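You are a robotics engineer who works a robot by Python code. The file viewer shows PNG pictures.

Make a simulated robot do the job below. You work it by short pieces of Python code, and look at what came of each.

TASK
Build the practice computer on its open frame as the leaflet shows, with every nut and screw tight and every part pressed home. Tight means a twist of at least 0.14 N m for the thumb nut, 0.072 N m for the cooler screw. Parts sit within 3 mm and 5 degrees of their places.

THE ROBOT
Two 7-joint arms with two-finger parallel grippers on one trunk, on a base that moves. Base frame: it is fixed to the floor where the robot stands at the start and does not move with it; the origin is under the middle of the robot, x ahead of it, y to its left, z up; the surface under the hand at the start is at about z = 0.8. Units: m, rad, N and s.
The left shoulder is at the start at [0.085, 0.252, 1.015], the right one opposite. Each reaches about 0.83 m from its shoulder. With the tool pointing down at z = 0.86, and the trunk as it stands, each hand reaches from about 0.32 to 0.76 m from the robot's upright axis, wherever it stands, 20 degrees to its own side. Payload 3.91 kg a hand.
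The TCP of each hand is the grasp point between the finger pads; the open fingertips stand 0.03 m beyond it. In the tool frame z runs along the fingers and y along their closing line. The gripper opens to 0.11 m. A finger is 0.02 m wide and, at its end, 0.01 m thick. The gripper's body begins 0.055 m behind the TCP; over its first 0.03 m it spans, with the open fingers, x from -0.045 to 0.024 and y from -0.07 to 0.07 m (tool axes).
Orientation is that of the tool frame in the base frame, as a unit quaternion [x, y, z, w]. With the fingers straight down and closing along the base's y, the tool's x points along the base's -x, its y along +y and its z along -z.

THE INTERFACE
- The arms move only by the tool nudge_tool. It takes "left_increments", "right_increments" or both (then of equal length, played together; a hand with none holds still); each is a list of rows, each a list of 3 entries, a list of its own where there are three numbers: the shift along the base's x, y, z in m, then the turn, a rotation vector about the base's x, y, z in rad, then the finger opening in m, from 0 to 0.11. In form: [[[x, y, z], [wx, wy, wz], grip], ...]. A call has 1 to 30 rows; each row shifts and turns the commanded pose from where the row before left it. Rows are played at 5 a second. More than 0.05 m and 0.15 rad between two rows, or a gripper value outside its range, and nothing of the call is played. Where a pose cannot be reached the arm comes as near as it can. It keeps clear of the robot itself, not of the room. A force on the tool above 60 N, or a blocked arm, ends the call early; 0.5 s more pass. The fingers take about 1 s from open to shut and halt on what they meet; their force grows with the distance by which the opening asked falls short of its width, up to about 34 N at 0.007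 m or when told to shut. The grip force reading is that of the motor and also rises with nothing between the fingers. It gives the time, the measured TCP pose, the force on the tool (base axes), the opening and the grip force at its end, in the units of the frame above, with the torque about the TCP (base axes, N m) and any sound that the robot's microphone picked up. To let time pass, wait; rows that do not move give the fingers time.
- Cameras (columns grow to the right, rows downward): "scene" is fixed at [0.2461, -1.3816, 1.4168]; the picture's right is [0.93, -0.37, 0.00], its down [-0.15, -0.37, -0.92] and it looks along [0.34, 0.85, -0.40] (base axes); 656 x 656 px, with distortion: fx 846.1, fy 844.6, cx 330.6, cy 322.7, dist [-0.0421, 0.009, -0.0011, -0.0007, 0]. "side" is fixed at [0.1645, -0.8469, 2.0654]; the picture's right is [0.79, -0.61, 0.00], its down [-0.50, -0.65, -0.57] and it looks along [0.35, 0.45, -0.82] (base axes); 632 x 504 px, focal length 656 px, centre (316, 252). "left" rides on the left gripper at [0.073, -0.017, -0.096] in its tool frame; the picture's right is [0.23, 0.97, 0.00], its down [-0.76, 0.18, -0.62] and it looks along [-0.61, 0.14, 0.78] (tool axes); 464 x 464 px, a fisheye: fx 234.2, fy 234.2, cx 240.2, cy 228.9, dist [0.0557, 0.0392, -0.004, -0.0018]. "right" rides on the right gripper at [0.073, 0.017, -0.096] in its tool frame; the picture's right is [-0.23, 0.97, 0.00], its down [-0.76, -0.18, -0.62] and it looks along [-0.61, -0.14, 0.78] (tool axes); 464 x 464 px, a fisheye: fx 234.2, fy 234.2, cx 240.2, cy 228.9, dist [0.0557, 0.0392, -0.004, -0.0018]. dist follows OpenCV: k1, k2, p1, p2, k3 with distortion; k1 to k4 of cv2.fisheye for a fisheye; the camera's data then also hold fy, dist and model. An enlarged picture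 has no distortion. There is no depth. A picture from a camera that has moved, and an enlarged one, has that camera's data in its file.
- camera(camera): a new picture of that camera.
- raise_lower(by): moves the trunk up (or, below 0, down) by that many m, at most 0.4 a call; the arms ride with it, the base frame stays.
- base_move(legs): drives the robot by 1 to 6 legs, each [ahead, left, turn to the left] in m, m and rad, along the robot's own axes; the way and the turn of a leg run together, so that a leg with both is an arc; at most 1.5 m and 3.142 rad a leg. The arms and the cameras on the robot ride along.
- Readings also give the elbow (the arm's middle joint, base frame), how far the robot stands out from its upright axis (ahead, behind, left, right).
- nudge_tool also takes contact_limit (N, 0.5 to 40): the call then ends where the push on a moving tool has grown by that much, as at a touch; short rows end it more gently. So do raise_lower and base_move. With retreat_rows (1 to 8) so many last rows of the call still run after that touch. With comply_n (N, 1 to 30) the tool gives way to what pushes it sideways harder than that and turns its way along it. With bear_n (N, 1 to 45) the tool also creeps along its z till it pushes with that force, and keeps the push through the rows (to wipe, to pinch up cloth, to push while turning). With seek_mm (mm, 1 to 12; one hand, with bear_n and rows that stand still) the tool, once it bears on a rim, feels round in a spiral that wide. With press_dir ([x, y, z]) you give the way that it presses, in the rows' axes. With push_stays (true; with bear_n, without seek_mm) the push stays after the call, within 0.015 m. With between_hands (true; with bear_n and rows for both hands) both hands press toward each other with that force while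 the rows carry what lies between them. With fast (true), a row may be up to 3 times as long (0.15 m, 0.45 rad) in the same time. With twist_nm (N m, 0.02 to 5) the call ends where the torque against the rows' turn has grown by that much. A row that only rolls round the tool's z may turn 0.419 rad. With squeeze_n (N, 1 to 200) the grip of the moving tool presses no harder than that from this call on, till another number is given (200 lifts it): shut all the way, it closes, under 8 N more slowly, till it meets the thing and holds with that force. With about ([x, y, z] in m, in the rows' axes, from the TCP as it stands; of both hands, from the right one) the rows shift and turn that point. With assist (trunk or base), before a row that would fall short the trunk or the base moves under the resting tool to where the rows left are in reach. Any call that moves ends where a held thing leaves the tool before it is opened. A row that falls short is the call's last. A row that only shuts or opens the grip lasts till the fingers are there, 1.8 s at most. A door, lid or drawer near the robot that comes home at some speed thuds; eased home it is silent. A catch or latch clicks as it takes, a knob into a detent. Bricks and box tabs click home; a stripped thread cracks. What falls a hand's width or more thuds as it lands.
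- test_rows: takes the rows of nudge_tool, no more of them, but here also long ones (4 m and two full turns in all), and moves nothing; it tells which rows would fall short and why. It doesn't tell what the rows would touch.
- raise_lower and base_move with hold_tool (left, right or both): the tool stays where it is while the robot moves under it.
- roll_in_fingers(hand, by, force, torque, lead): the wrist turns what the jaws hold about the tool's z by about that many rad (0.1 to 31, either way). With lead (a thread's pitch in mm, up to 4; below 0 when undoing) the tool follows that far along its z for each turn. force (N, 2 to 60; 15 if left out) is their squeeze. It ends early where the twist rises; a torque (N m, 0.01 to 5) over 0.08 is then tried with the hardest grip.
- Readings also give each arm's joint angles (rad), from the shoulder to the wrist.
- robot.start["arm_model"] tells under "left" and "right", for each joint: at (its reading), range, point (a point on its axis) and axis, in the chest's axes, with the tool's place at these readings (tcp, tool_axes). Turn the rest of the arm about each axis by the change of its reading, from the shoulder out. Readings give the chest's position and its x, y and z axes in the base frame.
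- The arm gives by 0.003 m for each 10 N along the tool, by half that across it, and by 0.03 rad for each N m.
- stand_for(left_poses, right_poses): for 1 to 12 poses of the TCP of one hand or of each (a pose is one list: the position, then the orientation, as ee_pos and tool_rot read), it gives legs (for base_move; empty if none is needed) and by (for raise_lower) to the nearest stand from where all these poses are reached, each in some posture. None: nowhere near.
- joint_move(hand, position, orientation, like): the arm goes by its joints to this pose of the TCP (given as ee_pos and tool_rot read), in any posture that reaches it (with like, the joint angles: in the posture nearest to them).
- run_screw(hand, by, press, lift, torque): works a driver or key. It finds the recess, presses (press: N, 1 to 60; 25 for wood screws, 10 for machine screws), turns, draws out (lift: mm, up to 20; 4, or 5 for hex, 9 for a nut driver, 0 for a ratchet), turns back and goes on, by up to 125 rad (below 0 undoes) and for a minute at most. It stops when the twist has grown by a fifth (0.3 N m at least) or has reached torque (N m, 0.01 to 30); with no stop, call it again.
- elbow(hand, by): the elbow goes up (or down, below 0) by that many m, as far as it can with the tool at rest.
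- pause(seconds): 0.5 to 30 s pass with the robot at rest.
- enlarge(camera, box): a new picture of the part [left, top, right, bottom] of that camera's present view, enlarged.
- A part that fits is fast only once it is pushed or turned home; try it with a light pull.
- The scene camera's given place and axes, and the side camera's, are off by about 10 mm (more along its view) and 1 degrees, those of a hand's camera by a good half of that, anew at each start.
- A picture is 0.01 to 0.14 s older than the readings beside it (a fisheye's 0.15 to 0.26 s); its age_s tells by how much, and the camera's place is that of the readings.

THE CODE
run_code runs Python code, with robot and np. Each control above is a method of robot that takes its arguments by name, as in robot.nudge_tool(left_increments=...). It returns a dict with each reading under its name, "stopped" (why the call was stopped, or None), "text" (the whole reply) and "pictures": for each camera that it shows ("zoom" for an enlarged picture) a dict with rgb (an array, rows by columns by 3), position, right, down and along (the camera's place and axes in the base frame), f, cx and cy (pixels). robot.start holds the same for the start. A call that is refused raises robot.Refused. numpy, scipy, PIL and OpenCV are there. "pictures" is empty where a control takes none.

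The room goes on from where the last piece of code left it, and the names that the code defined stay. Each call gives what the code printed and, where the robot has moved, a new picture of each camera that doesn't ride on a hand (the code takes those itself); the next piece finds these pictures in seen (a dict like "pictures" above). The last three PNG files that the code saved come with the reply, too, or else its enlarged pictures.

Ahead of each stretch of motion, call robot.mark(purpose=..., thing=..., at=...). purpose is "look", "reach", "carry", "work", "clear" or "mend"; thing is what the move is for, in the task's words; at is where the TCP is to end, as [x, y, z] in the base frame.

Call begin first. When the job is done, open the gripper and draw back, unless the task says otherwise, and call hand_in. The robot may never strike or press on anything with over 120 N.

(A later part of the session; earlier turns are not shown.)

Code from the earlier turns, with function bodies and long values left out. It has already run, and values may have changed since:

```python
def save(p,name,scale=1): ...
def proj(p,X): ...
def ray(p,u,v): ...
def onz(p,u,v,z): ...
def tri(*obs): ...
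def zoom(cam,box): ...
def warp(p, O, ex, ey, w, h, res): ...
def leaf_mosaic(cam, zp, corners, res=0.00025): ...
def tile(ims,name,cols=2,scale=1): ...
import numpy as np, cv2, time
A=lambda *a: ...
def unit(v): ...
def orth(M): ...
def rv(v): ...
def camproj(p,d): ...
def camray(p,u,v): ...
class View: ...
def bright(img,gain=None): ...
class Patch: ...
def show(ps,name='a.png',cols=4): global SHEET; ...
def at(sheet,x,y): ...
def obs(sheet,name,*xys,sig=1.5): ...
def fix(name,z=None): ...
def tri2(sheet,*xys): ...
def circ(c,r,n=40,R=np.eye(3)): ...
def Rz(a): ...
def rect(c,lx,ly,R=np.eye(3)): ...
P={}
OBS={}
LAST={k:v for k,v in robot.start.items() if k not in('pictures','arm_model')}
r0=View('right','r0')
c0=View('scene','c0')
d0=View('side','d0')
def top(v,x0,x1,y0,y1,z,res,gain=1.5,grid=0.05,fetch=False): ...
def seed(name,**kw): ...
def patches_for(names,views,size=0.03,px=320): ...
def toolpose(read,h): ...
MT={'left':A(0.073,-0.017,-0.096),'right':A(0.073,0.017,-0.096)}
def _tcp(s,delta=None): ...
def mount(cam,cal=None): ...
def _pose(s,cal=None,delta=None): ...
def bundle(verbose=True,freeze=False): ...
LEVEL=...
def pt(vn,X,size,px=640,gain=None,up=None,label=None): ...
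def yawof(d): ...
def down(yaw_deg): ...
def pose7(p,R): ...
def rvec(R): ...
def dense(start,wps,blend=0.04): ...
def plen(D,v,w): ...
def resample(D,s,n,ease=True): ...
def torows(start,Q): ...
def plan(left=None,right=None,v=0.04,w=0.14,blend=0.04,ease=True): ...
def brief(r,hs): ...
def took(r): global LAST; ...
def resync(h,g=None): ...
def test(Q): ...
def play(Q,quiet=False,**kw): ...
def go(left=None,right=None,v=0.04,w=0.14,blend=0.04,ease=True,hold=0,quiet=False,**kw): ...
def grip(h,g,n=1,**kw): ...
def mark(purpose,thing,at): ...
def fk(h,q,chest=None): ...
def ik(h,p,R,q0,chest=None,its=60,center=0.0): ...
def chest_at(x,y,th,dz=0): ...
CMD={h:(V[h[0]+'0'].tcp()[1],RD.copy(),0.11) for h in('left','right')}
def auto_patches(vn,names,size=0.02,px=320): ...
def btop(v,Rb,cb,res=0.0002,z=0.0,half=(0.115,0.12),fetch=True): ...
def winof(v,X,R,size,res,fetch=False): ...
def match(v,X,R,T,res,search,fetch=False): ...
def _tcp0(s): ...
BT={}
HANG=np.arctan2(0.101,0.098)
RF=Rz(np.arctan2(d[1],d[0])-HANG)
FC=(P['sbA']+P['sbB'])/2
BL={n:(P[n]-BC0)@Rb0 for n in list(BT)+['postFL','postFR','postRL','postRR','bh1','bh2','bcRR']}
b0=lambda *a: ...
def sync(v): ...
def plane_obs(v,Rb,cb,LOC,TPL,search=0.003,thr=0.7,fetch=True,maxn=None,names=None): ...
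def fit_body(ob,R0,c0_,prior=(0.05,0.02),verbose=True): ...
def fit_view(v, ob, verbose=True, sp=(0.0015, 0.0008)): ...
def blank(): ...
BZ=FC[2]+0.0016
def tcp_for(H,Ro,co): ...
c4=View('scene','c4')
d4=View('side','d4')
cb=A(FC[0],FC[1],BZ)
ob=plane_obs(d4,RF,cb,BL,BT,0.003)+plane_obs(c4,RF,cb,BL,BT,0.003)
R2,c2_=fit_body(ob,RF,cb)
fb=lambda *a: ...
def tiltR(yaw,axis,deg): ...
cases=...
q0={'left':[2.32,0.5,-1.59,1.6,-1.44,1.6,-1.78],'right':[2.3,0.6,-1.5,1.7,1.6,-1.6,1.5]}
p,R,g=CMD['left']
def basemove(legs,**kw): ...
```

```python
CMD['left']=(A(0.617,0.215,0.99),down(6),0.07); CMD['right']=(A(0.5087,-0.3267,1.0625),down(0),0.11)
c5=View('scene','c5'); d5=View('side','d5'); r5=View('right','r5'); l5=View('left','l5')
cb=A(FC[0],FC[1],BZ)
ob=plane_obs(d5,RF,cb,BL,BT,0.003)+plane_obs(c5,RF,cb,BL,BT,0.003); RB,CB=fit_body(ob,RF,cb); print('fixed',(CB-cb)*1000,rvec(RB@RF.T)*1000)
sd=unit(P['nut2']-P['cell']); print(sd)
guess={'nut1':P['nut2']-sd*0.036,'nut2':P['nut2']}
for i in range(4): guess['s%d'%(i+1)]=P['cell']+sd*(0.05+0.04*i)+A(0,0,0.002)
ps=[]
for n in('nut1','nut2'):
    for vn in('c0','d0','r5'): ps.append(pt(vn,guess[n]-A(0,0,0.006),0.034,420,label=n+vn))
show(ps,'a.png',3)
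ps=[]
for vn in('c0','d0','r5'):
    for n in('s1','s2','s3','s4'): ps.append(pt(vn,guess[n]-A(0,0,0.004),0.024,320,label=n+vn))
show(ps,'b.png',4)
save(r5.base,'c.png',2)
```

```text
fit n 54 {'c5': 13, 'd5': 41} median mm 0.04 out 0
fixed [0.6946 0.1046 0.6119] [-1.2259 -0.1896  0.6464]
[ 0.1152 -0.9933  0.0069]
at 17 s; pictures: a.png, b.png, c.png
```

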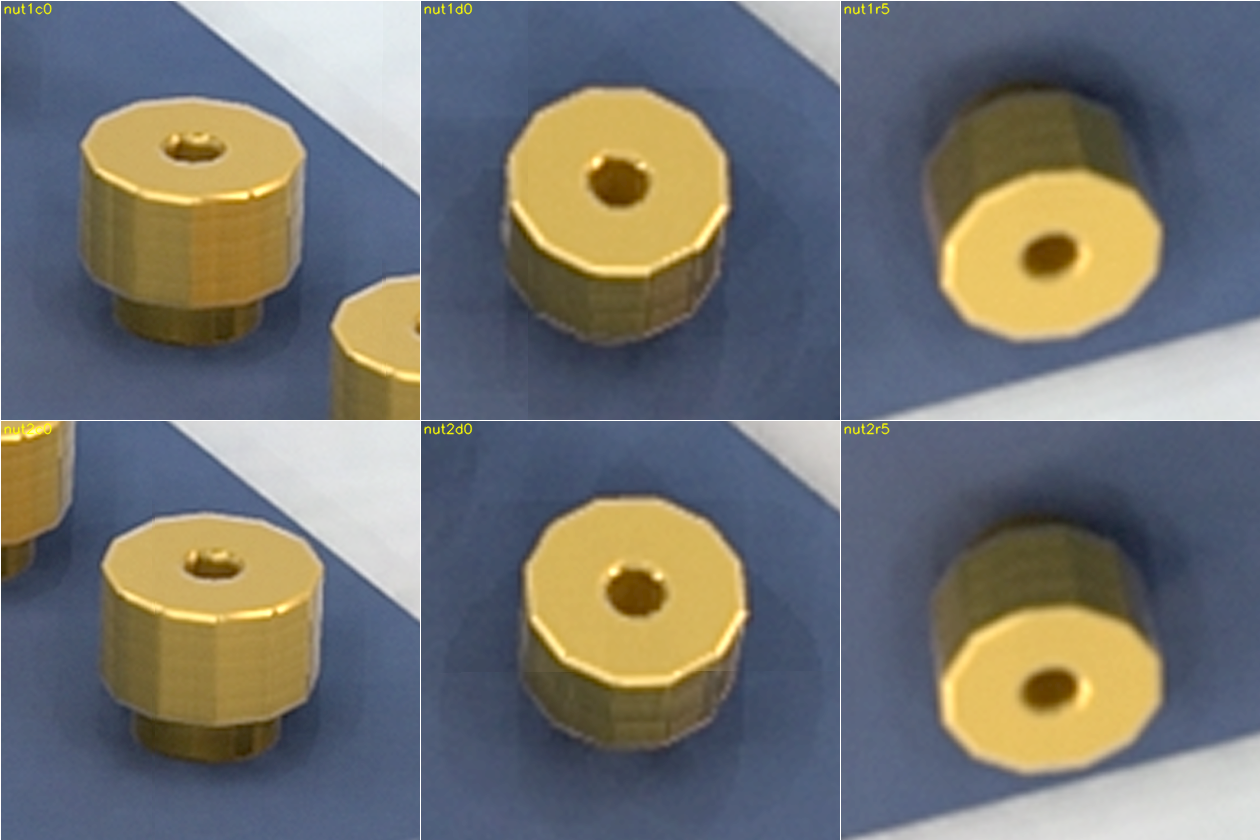

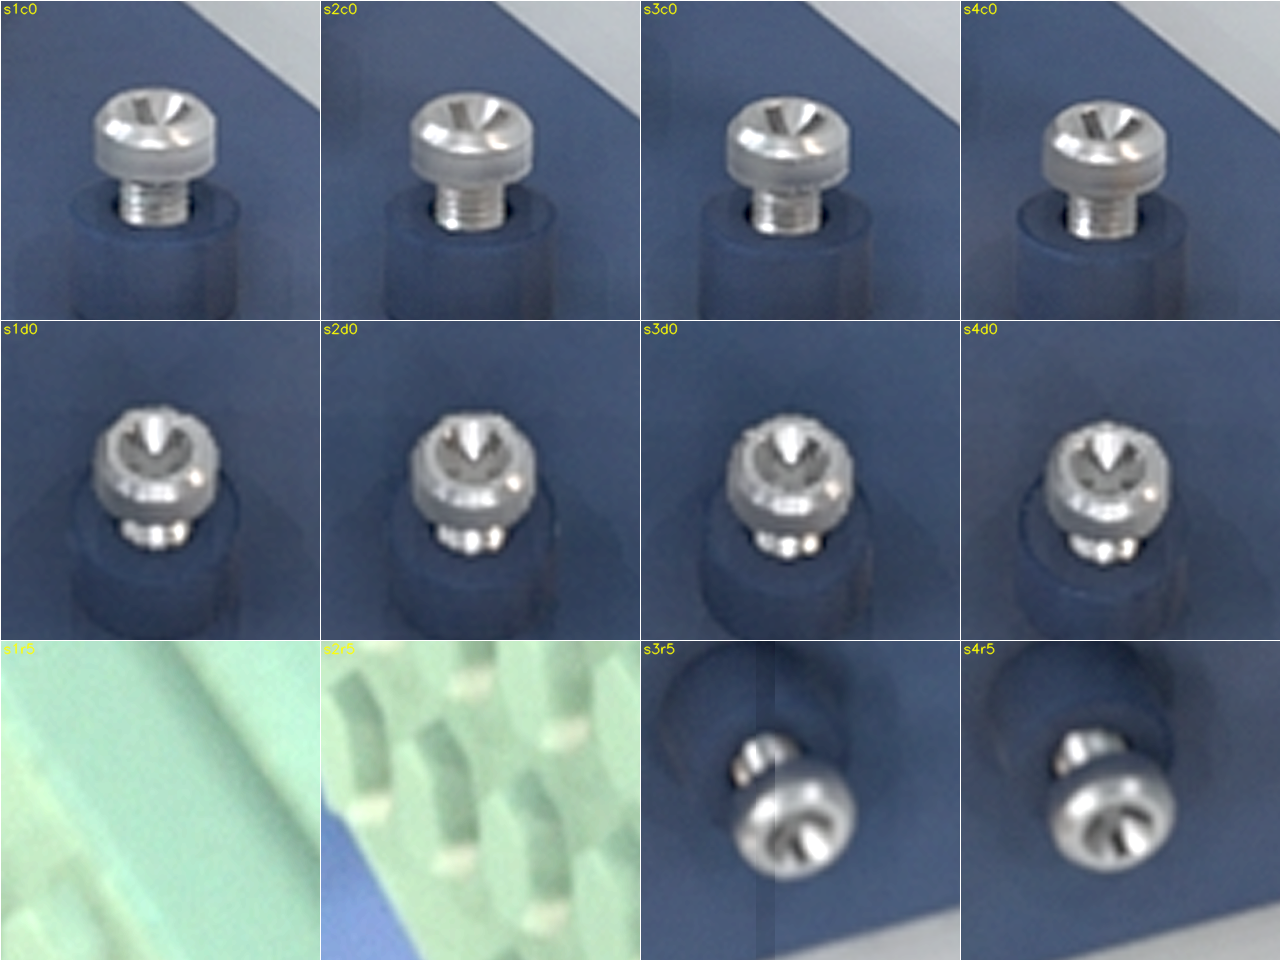

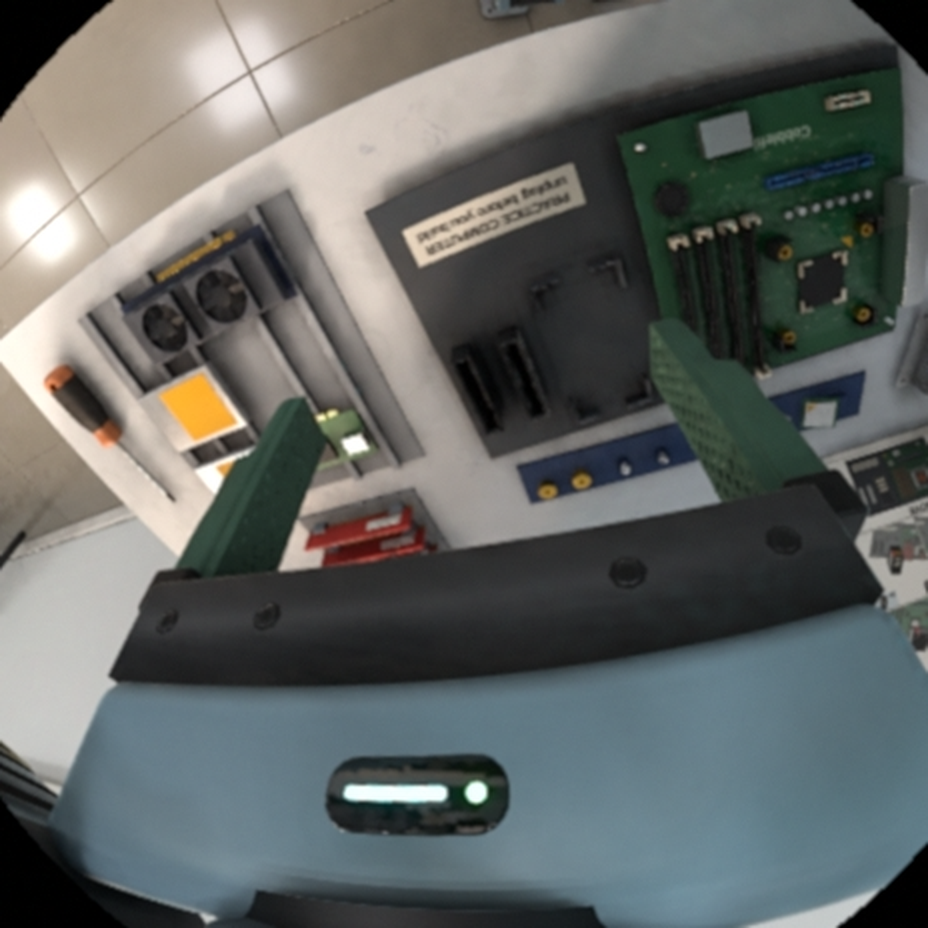

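```python
print(obs('a','nut1',(193,147),(618,181),(1052,255)),obs('a','nut2',(213,565),(636,591),(1051,689)))
print(obs('b','s1',(156,110),(156,448),sig=3),obs('b','s2',(472,115),(473,453),sig=3),obs('b','s3',(789,119),(790,457),(800,839),sig=3),obs('b','s4',(1105,123),(1107,463),(1119,833),sig=3))
t=time.time(); r5.mosaic([15,25,464,290]); print(time.time()-t)
# frame label landmarks
LB=[(-0.0697,-0.1448),(-0.1002,-0.2754),(-0.1002,-0.1448),(-0.0697,-0.2754),(-0.085,-0.165),(-0.085,-0.19),(-0.085,-0.22),(-0.085,-0.255)]
FT={}
for k,(x,y) in enumerate(LB):
    n='f%d'%k; X=FC+RF@A(x,y,-0.0117); P[n]=X; FT[n]=winof(r0,X,RF,0.016,0.0001); OBS[(n,'r0')]=(unit(r0.tocam(X)),0.0003)
    for v in (c0,d0,r5):
        Y,sc=match(v,X,RF,FT[n],0.0001,0.003)
        if sc>0.8: OBS[(n,v.name)]=(unit(v.tocam(Y)),0.0004 if v.cam in MT else 0.0001)
LEVEL[1]=(['lab1','lab3']+list(FT),0.0001)
grp=[]
for v in (c5,d5,r5,l5):
    o=plane_obs(v,RB,CB,BL,BT,0.004); print(v.name,len(o))
    for _,l,d,n in o:
        if int(n[1:])%2==0: OBS[('B'+n,v.name)]=(d,0.0004 if v.cam in MT else 0.0001); P['B'+n]=CB+RB@l; grp.append('B'+n)
LEVEL.append((sorted(set(grp)),0.0002))
show(auto_patches('l5',['fanhub','chFR','chFL','chRR','psuL1','psuL2','psuL3','psuL4','cell','cpu2','cpu3','stA']),'a.png'); save(l5.base,'b.png',2)
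```

```text
(array([ 0.7598, -0.279 ,  0.817 ]), [0.3, 0.4, 0.5]) (array([ 0.766 , -0.3144,  0.8166]), [0.2, 0.2, 0.3, 0.6])
(array([ 0.7425, -0.1142,  0.8172]), [0.0, 0.0]) (array([ 0.7468, -0.1539,  0.8171]), [0.0, 0.0]) (array([ 0.7507, -0.1949,  0.8184]), [0.6, 0.7, 0.8]) (array([ 0.7551, -0.2344,  0.8183]), [0.5, 0.6, 0.7])
59.758413553237915
c5 13
d5 41
r5 54
l5 8
at 17 s; pictures: a.png, b.png
```

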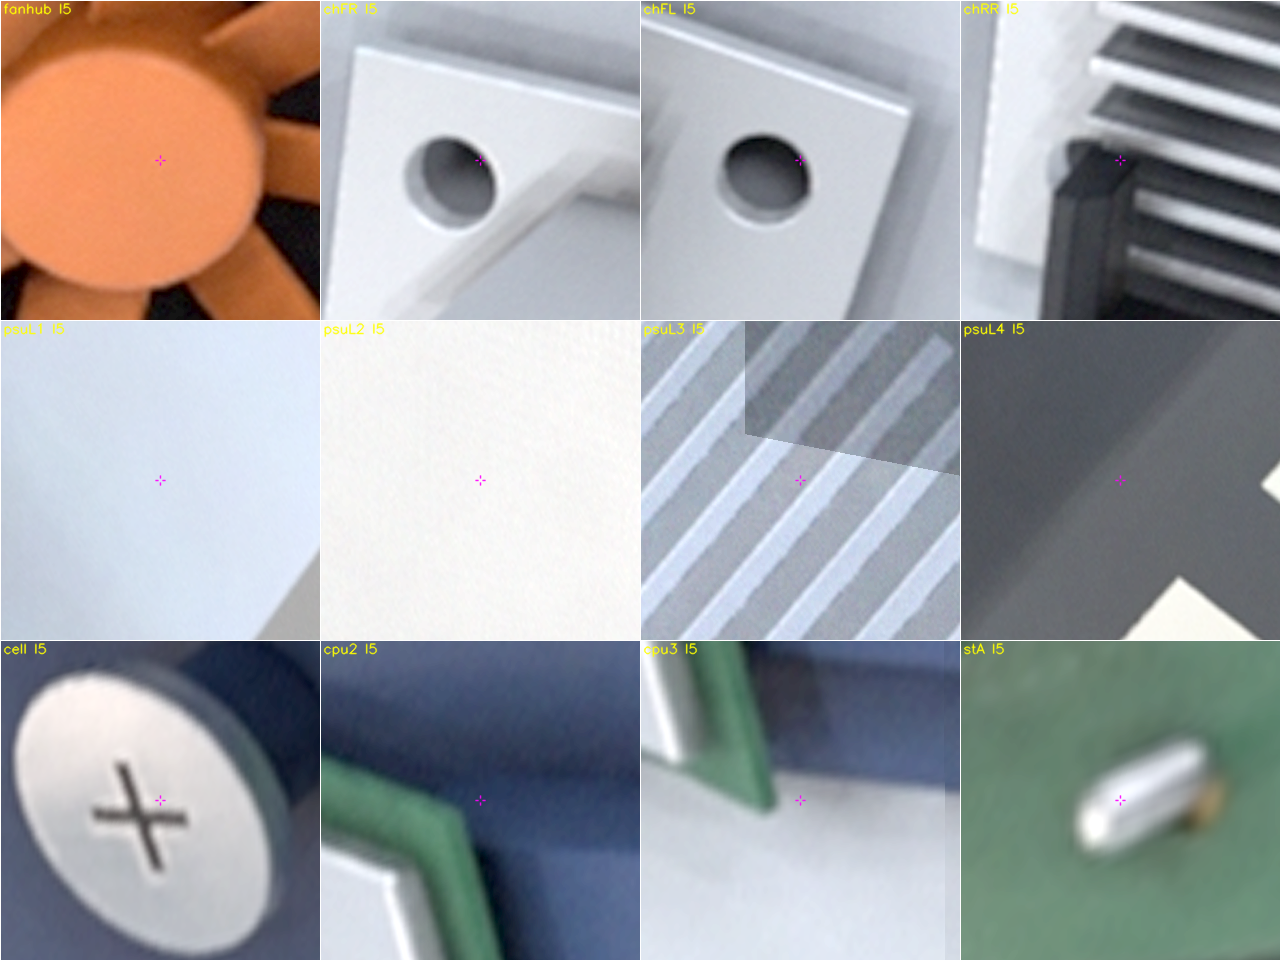

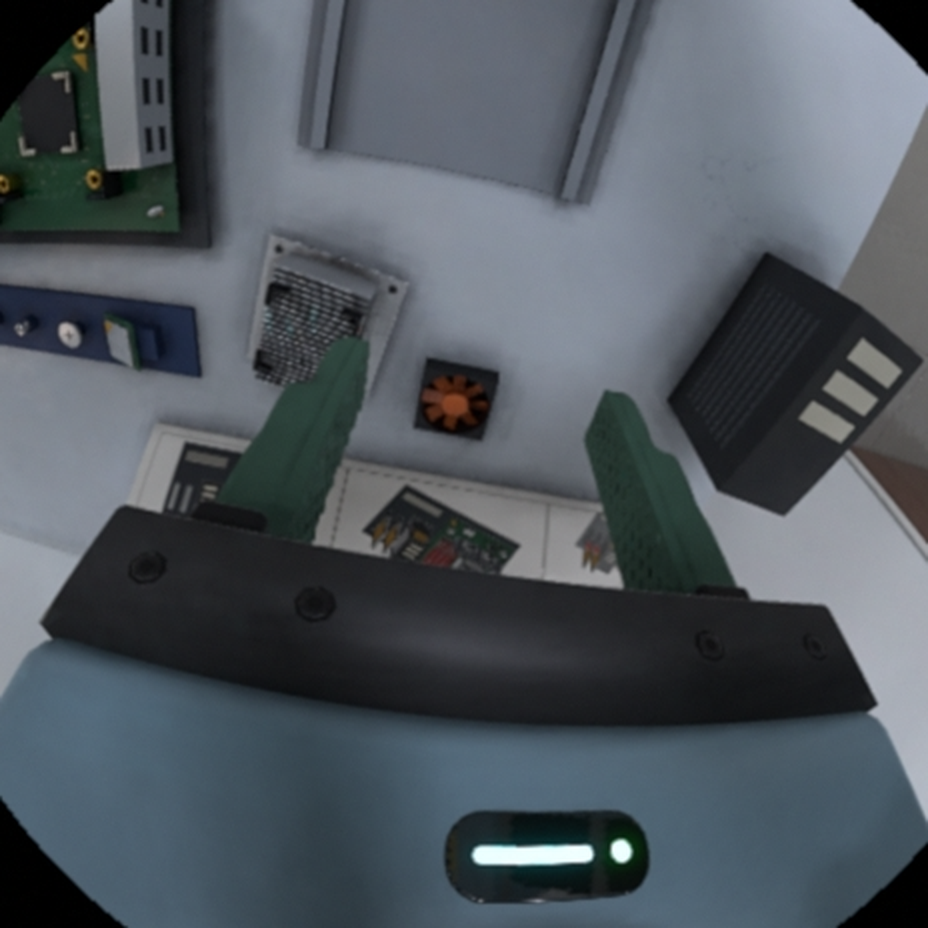

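```python
obs('a','fanhub',(126,170),sig=3); obs('a','chFR',(451,183)); obs('a','chFL',(764,181)); obs('a','cell',(141,817)); obs('a','cpu2',(458,810),sig=3); obs('a','cpu3',(768,815),sig=3)
X=A(0.60,0.39,0.85)
show([pt('c0',X,0.26),pt('c2',X,0.26),pt('l5',X,0.22),pt('l0',X,0.26)],'a.png',2)
```

```text
at 17 s; pictures: a.png
```

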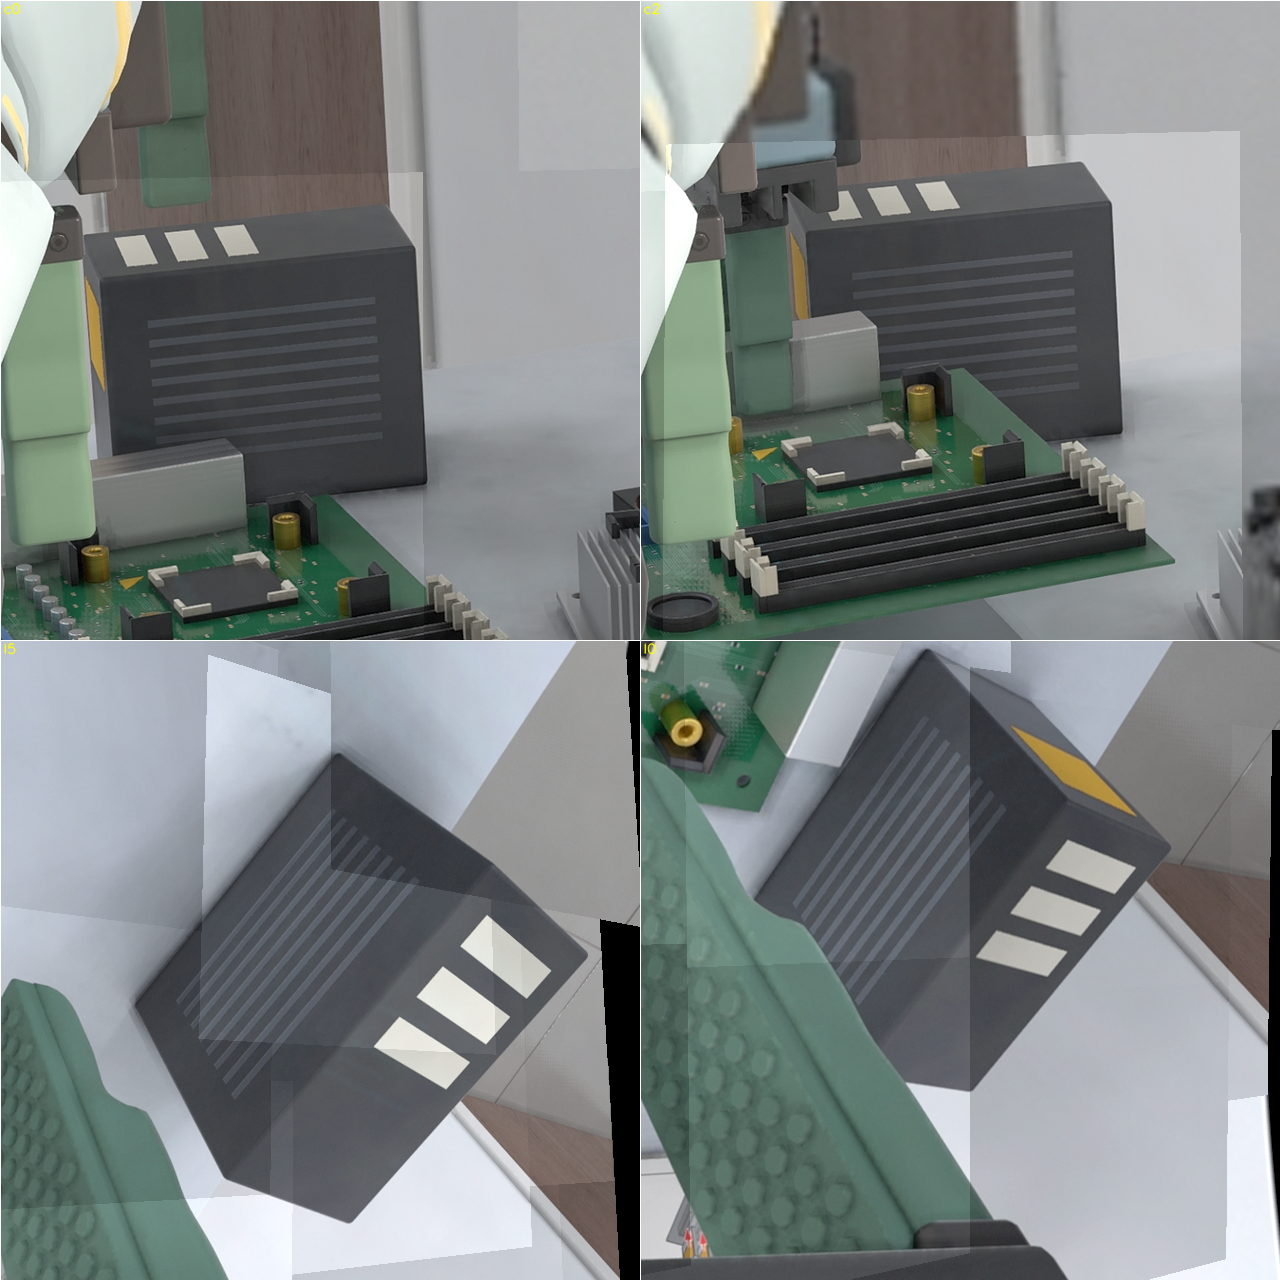

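```python
print(obs('a','psuM3',(374,1047),(960,207)),obs('a','psuM4',(446,1089),(947,181)))
for n,xy in(('M1',(487,915)),('M2',(551,971))):
    p,u,w=at('a',*xy); print(n,p.onz(u,w,0.8972))
t=time.time(); bundle(); print(time.time()-t)
for n in ['nut1','nut2','s1','s2','s3','s4','cell','cpu1','cpu2','cpu3','cpu4','stA','stB','sbA','sbB','chFR','chFL','chRR','fanhub','psuM3','psuM4','psuL3','psuL4']: print(n,P[n])
blank()
```

```text
(array([0.6032, 0.3862, 0.8989]), [0.8, 1.2]) (array([0.6057, 0.4262, 0.8985]), [0.4, 0.6])
M1 [0.5525 0.3905 0.8972]
M2 [0.5548 0.4307 0.8972]
c0 n 72 rms mm 0.11 [('cpu2', np.float64(0.42))] 
l0 n 90 rms mm 0.13 [('lab1', np.float64(0.48)), ('fanFL', np.float64(0.5)), ('chFL', np.float64(0.55))] [-0.1  0.   0.8  0.6 -0.6 -0.7]
r0 n 61 rms mm 0.14 [('postFR', np.float64(0.66))] [ 0.2 -0.2 -0.8  0.5 -0.5 -0.5]
d0 n 79 rms mm 0.14 [('postRR', np.float64(0.42)), ('fanRR', np.float64(0.46)), ('chFL', np.float64(0.44)), ('cpu2', np.float64(0.42))] 
l1 n 64 rms mm 0.05 [] [-0.5 -0.1 -0.8  0.6  0.1  0.9]
r5 n 33 rms mm 0.06 [] [-0.1 -0.1  0.6 -1.2  0.   0.3]
c5 n 7 rms mm 0.04 [] 
d5 n 20 rms mm 0.03 [] 
l5 n 11 rms mm 0.17 [] [ 0.4  0.2  0.1 -0.9  1.5 -0. ]
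c2 n 2 rms mm 0.37 [('psuM4', np.float64(0.48))] 
scene [ -6.3  -1.2 -15.7   1.4 -15.3   4.5] +- [0.4 1.  0.6 1.7 1.2 1.9]
side [1.9 4.  4.9 3.6 2.1 4.3] +- [0.7 0.9 1.  1.5 1.1 1.8]
left [ 4.2 -4.9  2.9 -4.1  0.4  4.8] +- [1.  1.1 1.  0.5 0.2 1. ]
right [-9.2  2.4  2.9 -2.   0.4  0. ] +- [1.1 1.2 1.1 0.5 0.3 1. ]
fing [-0.3041 -0.0053 -0.0401] cost 77.3364309296532 pt sd [0.68 0.46 1.21]
6.776224851608276
nut1 [ 0.7609 -0.2789  0.8159]
nut2 [ 0.7668 -0.3147  0.816 ]
s1 [ 0.7433 -0.1147  0.8169]
s2 [ 0.7476 -0.1544  0.8168]
s3 [ 0.7518 -0.1944  0.8171]
s4 [ 0.7561 -0.2341  0.817 ]
cell [ 0.7379 -0.0651  0.8143]
cpu1 [ 0.718  -0.0389  0.8027]
cpu2 [ 0.7145 -0.0038  0.8159]
cpu3 [ 0.7517 -0.0003  0.8161]
cpu4 [ 0.7552 -0.0349  0.8031]
stA [0.6283 0.024  0.8331]
stB [ 0.4669 -0.2073  0.8332]
sbA [0.6282 0.0238 0.8209]
sbB [ 0.4668 -0.2072  0.8209]
chFR [0.6421 0.0955 0.8041]
chFL [0.6482 0.1703 0.8045]
chRR [0.7165 0.0892 0.8044]
fanhub [0.7113 0.2302 0.8108]
psuM3 [0.6036 0.3891 0.8975]
psuM4 [0.6061 0.4294 0.897 ]
psuL3 [0.5679 0.3391 0.8968]
psuL4 [0.5702 0.3791 0.8969]
at 17 s; pictures: z.png
```

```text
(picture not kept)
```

```python
def procrustes(L,W):
    L=np.array(L);W=np.array(W); R=orth((W-W.mean(0)).T@(L-L.mean(0))+1e-6*np.diag([0,0,1.])); return R,W.mean(0)-R@L.mean(0)
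d=P['sbA']-P['sbB']; RF=Rz(np.arctan2(d[1],d[0])-HANG); FC=(P['sbA']+P['sbB'])/2
ns=[n for n in BT if 'B'+n in P and sum(k[0]=='B'+n for k in OBS)>1]
RB,CB=procrustes([BL[n] for n in ns],[P['B'+n] for n in ns]); print(CB,FC,rvec(RB@RF.T))
RB=Rz(np.arctan2(RB[1,0],RB[0,0])); bw=lambda *a: CB+RB@A(*a)
G=P['nut1']+A(0,0,-0.0093+0.03)
mark('reach','thumb nut',G)
r=go(right=[(G+A(-0.01,0,0.09),down(6),0.028),(G+A(0,0,0.028),)],hold=2)
r6=View('right','r6'); print(r6.tcp()[1]-CMD['right'][0],r6.disc)
show(auto_patches('r6',['nut1','nut2','s3','s4'],0.03),'a.png'); save(r6.base,'b.png',1.5)
```

```text
[ 0.5482 -0.0917  0.8231] [ 0.5475 -0.0917  0.8209] [-0.      0.0002  0.0008]
t=19.5 stopped=None
 right p=[ 0.7577 -0.2809  0.864 ] dcmd(mm)=[-3.2 -2.  -0.6] drot(mrad)=[ 2. -2. -3.] F=[0.0, 0.6, 0.2] M=[0.02, -0.03, -0.01] w=0.0286 gf=0.0 q=[ 2.26  0.48 -1.57  1.21  1.62 -1.62  0.63]
 | left_mean force: [-0.05, -0.08, -0.19] | right_mean force: [0.41, 0.12, -0.2] | right joints allow a turn about the tool's z of: [2.269, -3.491]
[-0.0031 -0.002   0.0004] [-0.  -0.  -1.   0.5 -0.   0.3 -0.5  0.   0.7 -0.4  0.3 -0.7  0.5  0.7 -1.  -0.1 -1.   1.7]
at 20 s; pictures: scene, side, a.png, b.png
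```

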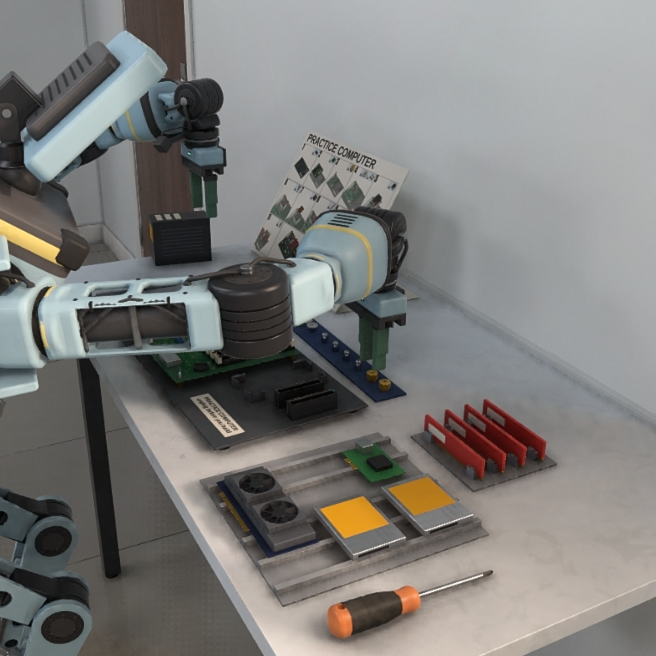

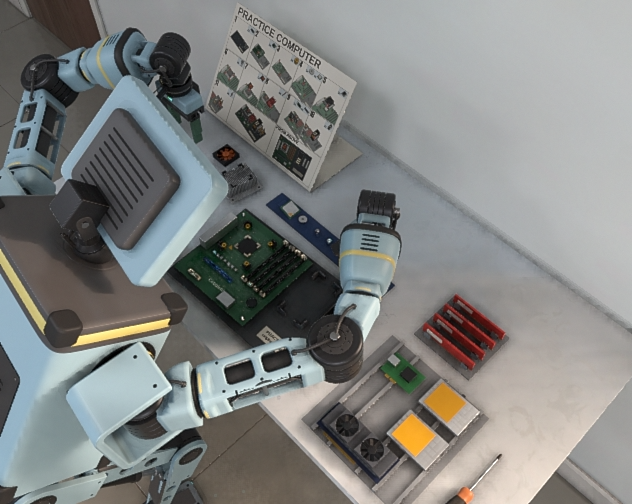

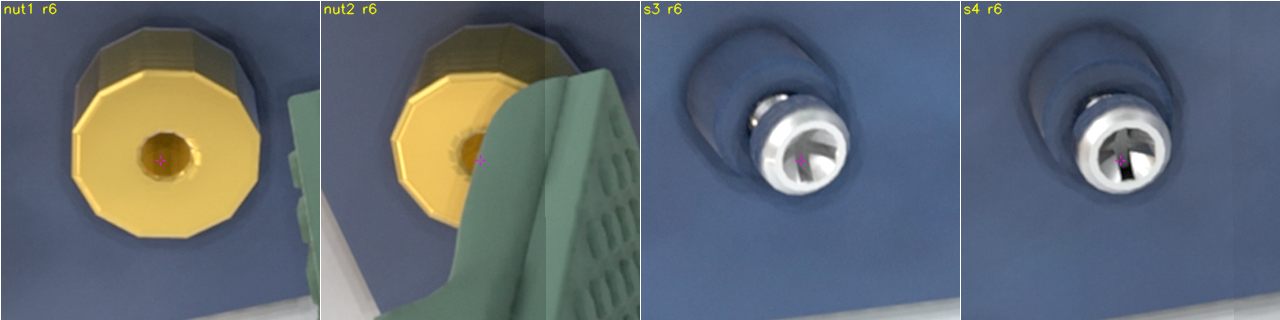

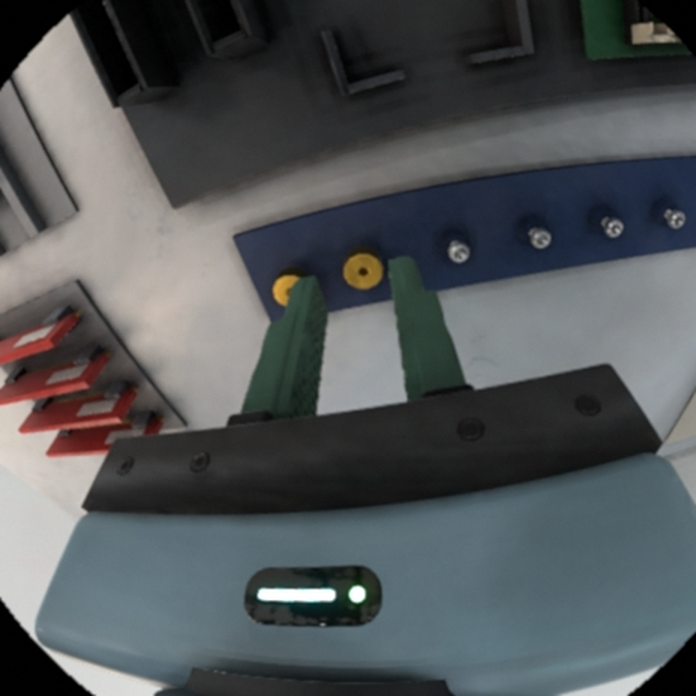

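```python
def locate(v,sheet,pairs,extra=(),**kw):
    ob=list(extra)
    for X,xy in pairs:
        p,u,w=at(sheet,*xy); ob.append((P[X] if isinstance(X,str) else X,p.dir(u,w)))
    fit_view(v,ob,**kw); return v.tcp()
locate(r6,'a',[('nut1',(166,154)),('s3',(811,156)),('s4',(1127,154))])
r=go(right=[(G+A(0.0015,0.001,0),)],v=0.012,hold=1)
r7=View('right','r7'); print(r7.tcp()[1]-CMD['right'][0],r7.tcp()[1]-G)
show(auto_patches('r7',['nut1','s2','s3','s4'],0.03),'a.png')
```

```text
r6 n 3 median mm 0.12 out 0 delta [-0.6 -0.1  0.3  0.8 -0.6 -0.5] tcp [ 0.7585 -0.2815  0.8645] err vs cmd [-2.36 -2.6  -0.06] [ 1.9 -2.3 -1.7]
t=20.8 stopped=None
 right p=[ 0.7617 -0.279   0.8369] dcmd(mm)=[-0.7 -1.1  0.3] drot(mrad)=[ 2. -2. -3.] F=[0.3, -0.1, 0.1] M=[-0.02, 0.0, 0.0] w=0.0286 gf=0.0 q=[ 2.2   0.47 -1.59  1.19  1.6  -1.57  0.62]
 | right joints allow a turn about the tool's z of: [2.269, -3.491]
[-0.0013 -0.0005  0.0002] [0.0002 0.0005 0.0002]
at 21 s; pictures: scene, side, a.png
```

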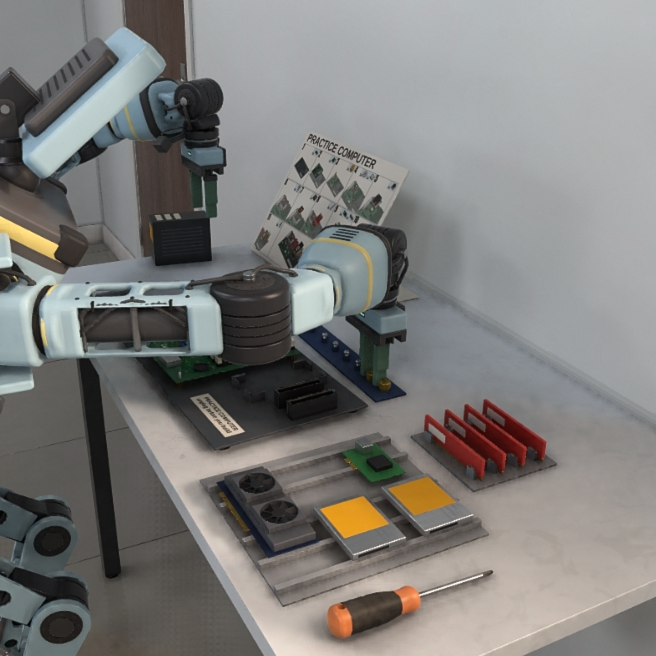

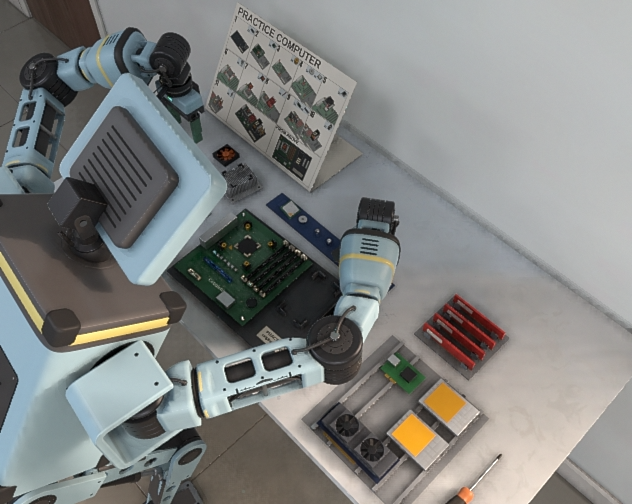

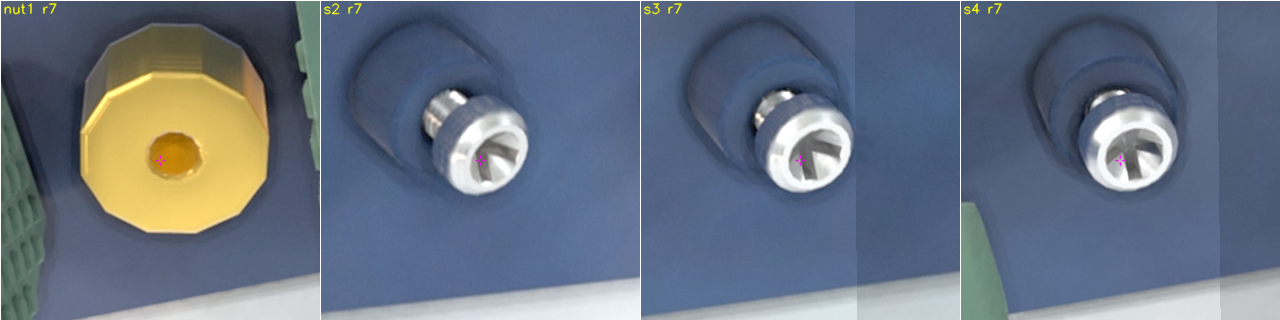

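```python
locate(r7,'a',[('nut1',(174,154)),('s2',(493,156)),('s3',(816,153)),('s4',(1137,152))])
r=grip('right',0.0)
assert 0.014<r['right_width']<0.02
p,R,g=CMD['right']
T=A(P['stB'][0],P['stB'][1],0.8332+0.005+0.035)
mark('carry','thumb nut',T-A(0,0,0.006))
Q=plan(right=[(p+A(0,0,0.06),),(T+A(0,0,0.03),down(40)),(T,)],blend=[0.035,0.02]); rr=test(Q)
if 'every row' in rr['text']:
    Q['right']+=[Q['right'][-1]]*1; play(Q)
    r8=View('right','r8'); c8=View('scene','c8')
    def board_pairs(v,search=0.004):
        o=plane_obs(v,RB,CB,BL,BT,search); return [(CB+RB@l,d) for _,l,d,n in o]
    def frame_pairs(v,search=0.004):
        o=plane_obs(v,RF,FC,{n:(P[n]-FC)@RF for n in FT},FT,search,0.8); return [(P[n],d) for _,l,d,n in o]
    fit_view(r8,board_pairs(r8)+frame_pairs(r8))
    R,p=r8.tcp(); X=p+R@A(0,0,0.0207)
    show([pt('r8',X,0.04).dots([X,P['stB']]),pt('c8',X-A(0,0,0.012),0.05).dots([X,P['stB']])],'a.png'); save(r8.base,'b.png',1.5)
```

```text
r7 n 4 median mm 0.14 out 0 delta [ 0.5  0.   0.2  0.6 -1.5 -0. ] tcp [ 0.7617 -0.2799  0.8368] err vs cmd [-0.67 -2.01  0.18] [ 2.4 -2.9 -2. ]
t=21.4 stopped=None
 right p=[ 0.7617 -0.279   0.8369] dcmd(mm)=[-0.7 -1.1  0.3] drot(mrad)=[ 2. -2. -3.] F=[-0.6, -0.9, -0.1] M=[0.02, 0.03, 0.01] w=0.0170 gf=33.6 q=[ 2.2   0.47 -1.59  1.19  1.6  -1.57  0.62]
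 | left_mean force: [-0.27, 0.04, -0.12] | right_mean force: [0.04, -0.38, 0.13] | right joints allow a turn about the tool's z of: [2.269, -3.491]
test 11 rows: every row is in reach
t=24.1 stopped=None
 right p=[ 0.4655 -0.2082  0.872 ] dcmd(mm)=[-1.4 -0.9 -1.2] drot(mrad)=[ 4.  1. -0.] F=[0.6, -0.7, 0.0] M=[0.0, 0.02, 0.01] w=0.0170 gf=33.8 q=[ 2.29  0.66 -1.51  2.37  1.72 -1.6   1.02]
 | right joints allow a turn about the tool's z of: [1.92, -4.014]
r8 n 19 median mm 0.03 out 0 delta [-2.   0.   1.2 -0.1 -1.3 -1.2] tcp [ 0.4658 -0.2094  0.871 ] err vs cmd [-1.16 -2.07 -2.24] [ 1.3  1.3 -0. ]
at 24 s; pictures: scene, side, a.png, b.png
```

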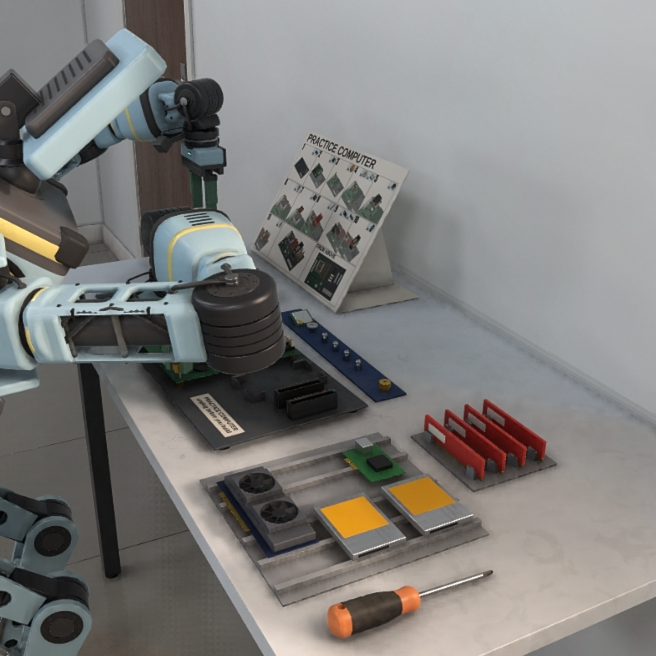

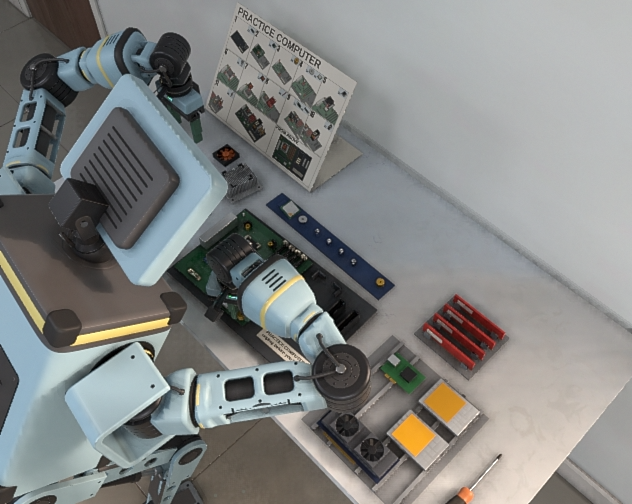

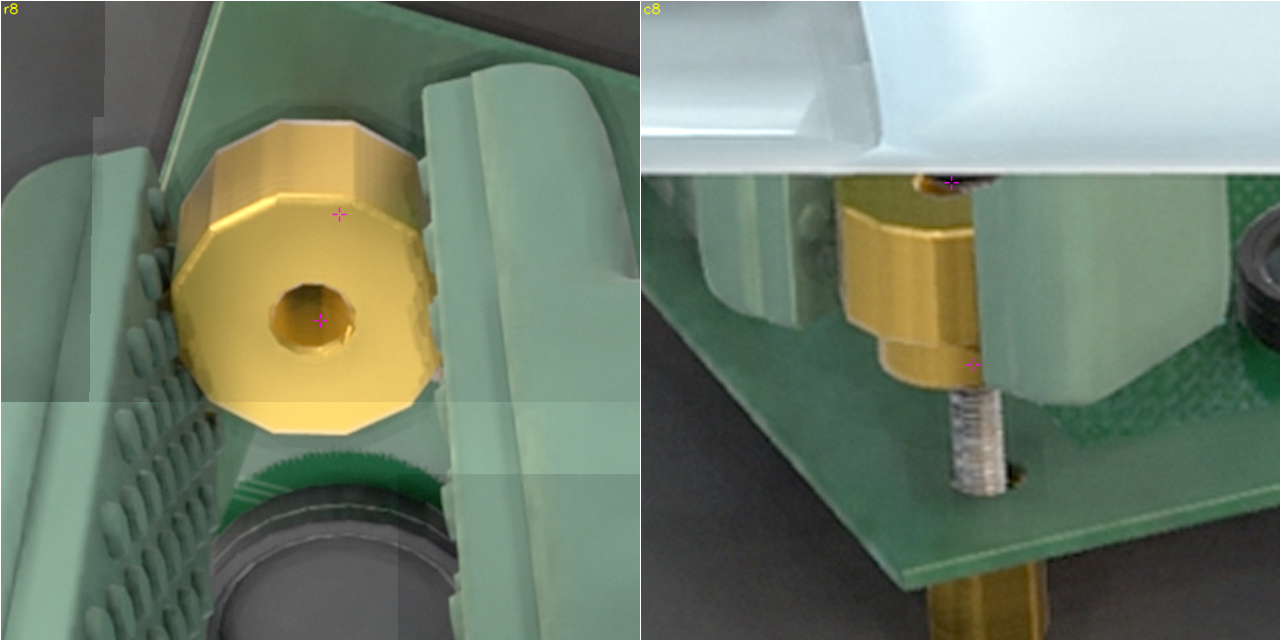

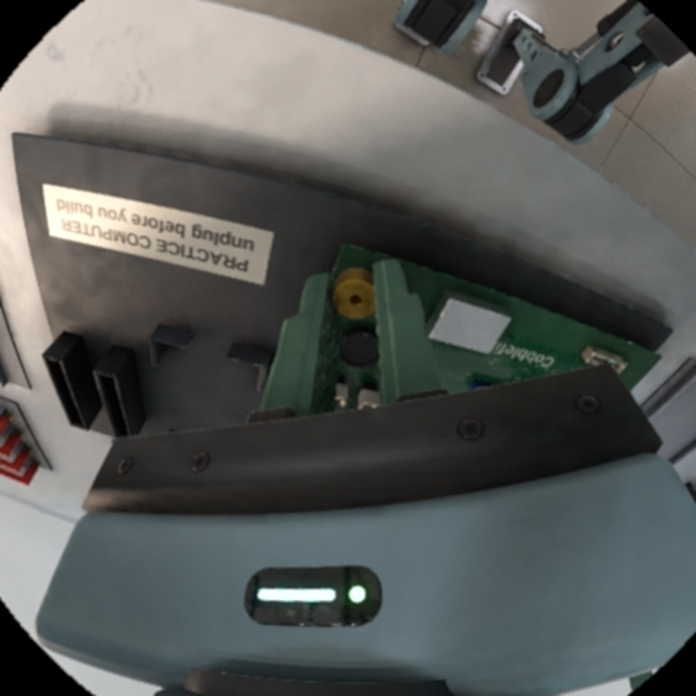

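```python
R,p=r8.tcp(); q,u,w=at('a',309,314.5); N=q.onplane(u,w,p+R@A(0,0,0.0209),R[:,2]); HN=R.T@(N-p); print('nut in tool',HN,'world',N)
tri2('a',(309,314.5),(955,182))
cor=P['stB']-N; cor[2]=0; print(cor)
pc,Rc,g=CMD['right']
r=go(right=[(pc+cor+A(0,0,-0.0005),),(pc+cor+A(0,0,-0.012),)],v=0.003,blend=0.0005,contact_limit=4)
r9=View('right','r9'); c9=View('scene','c9'); fit_view(r9,board_pairs(r9)+frame_pairs(r9))
R,p=r9.tcp(); X=p+R@HN; print('nut top',X,'to stud',X-P['stB'])
show([pt('r9',X,0.04).dots([X,P['stB']]),pt('c9',X-A(0,0,0.012),0.05).dots([X,P['stB']])],'a.png')
```

```text
nut in tool [ 0.0004 -0.0006  0.0209] world [ 0.4658 -0.2101  0.8501]
(array([ 0.4657, -0.2102,  0.8505]), [0.2, 0.2])
[0.0011 0.0028 0.    ]
t=25.7 stopped=stopped in row 6 (right hand): the force on the tool changed by as much as was asked; the commanded pose now lies on the row's line, as far along as the tool got
 right p=[ 0.4677 -0.2038  0.8672] dcmd(mm)=[-0.3  0.8  6. ] drot(mrad)=[ 2.  1. -0.] F=[0.4, -0.2, 0.4] M=[-0.01, 0.01, 0.03] w=0.0170 gf=34.2 q=[ 2.28  0.64 -1.51  2.36  1.71 -1.6   1.02]
 | right joints allow a turn about the tool's z of: [1.92, -4.014] | stopped in row 6 (right hand): the force on the tool changed by as much as was asked; the commanded pose now lies on the row's line, as far along as the tool got
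r9 n 19 median mm 0.04 out 0 delta [-0.8  0.6  0.2 -0.4 -1.2 -1. ] tcp [ 0.4676 -0.2052  0.8673] err vs cmd [-0.13 -1.37  0.09] [-1.   0.   0.1]
nut top [ 0.4676 -0.2059  0.8464] to stud [0.0007 0.0014 0.0132]
at 26 s; pictures: scene, side, a.png
```

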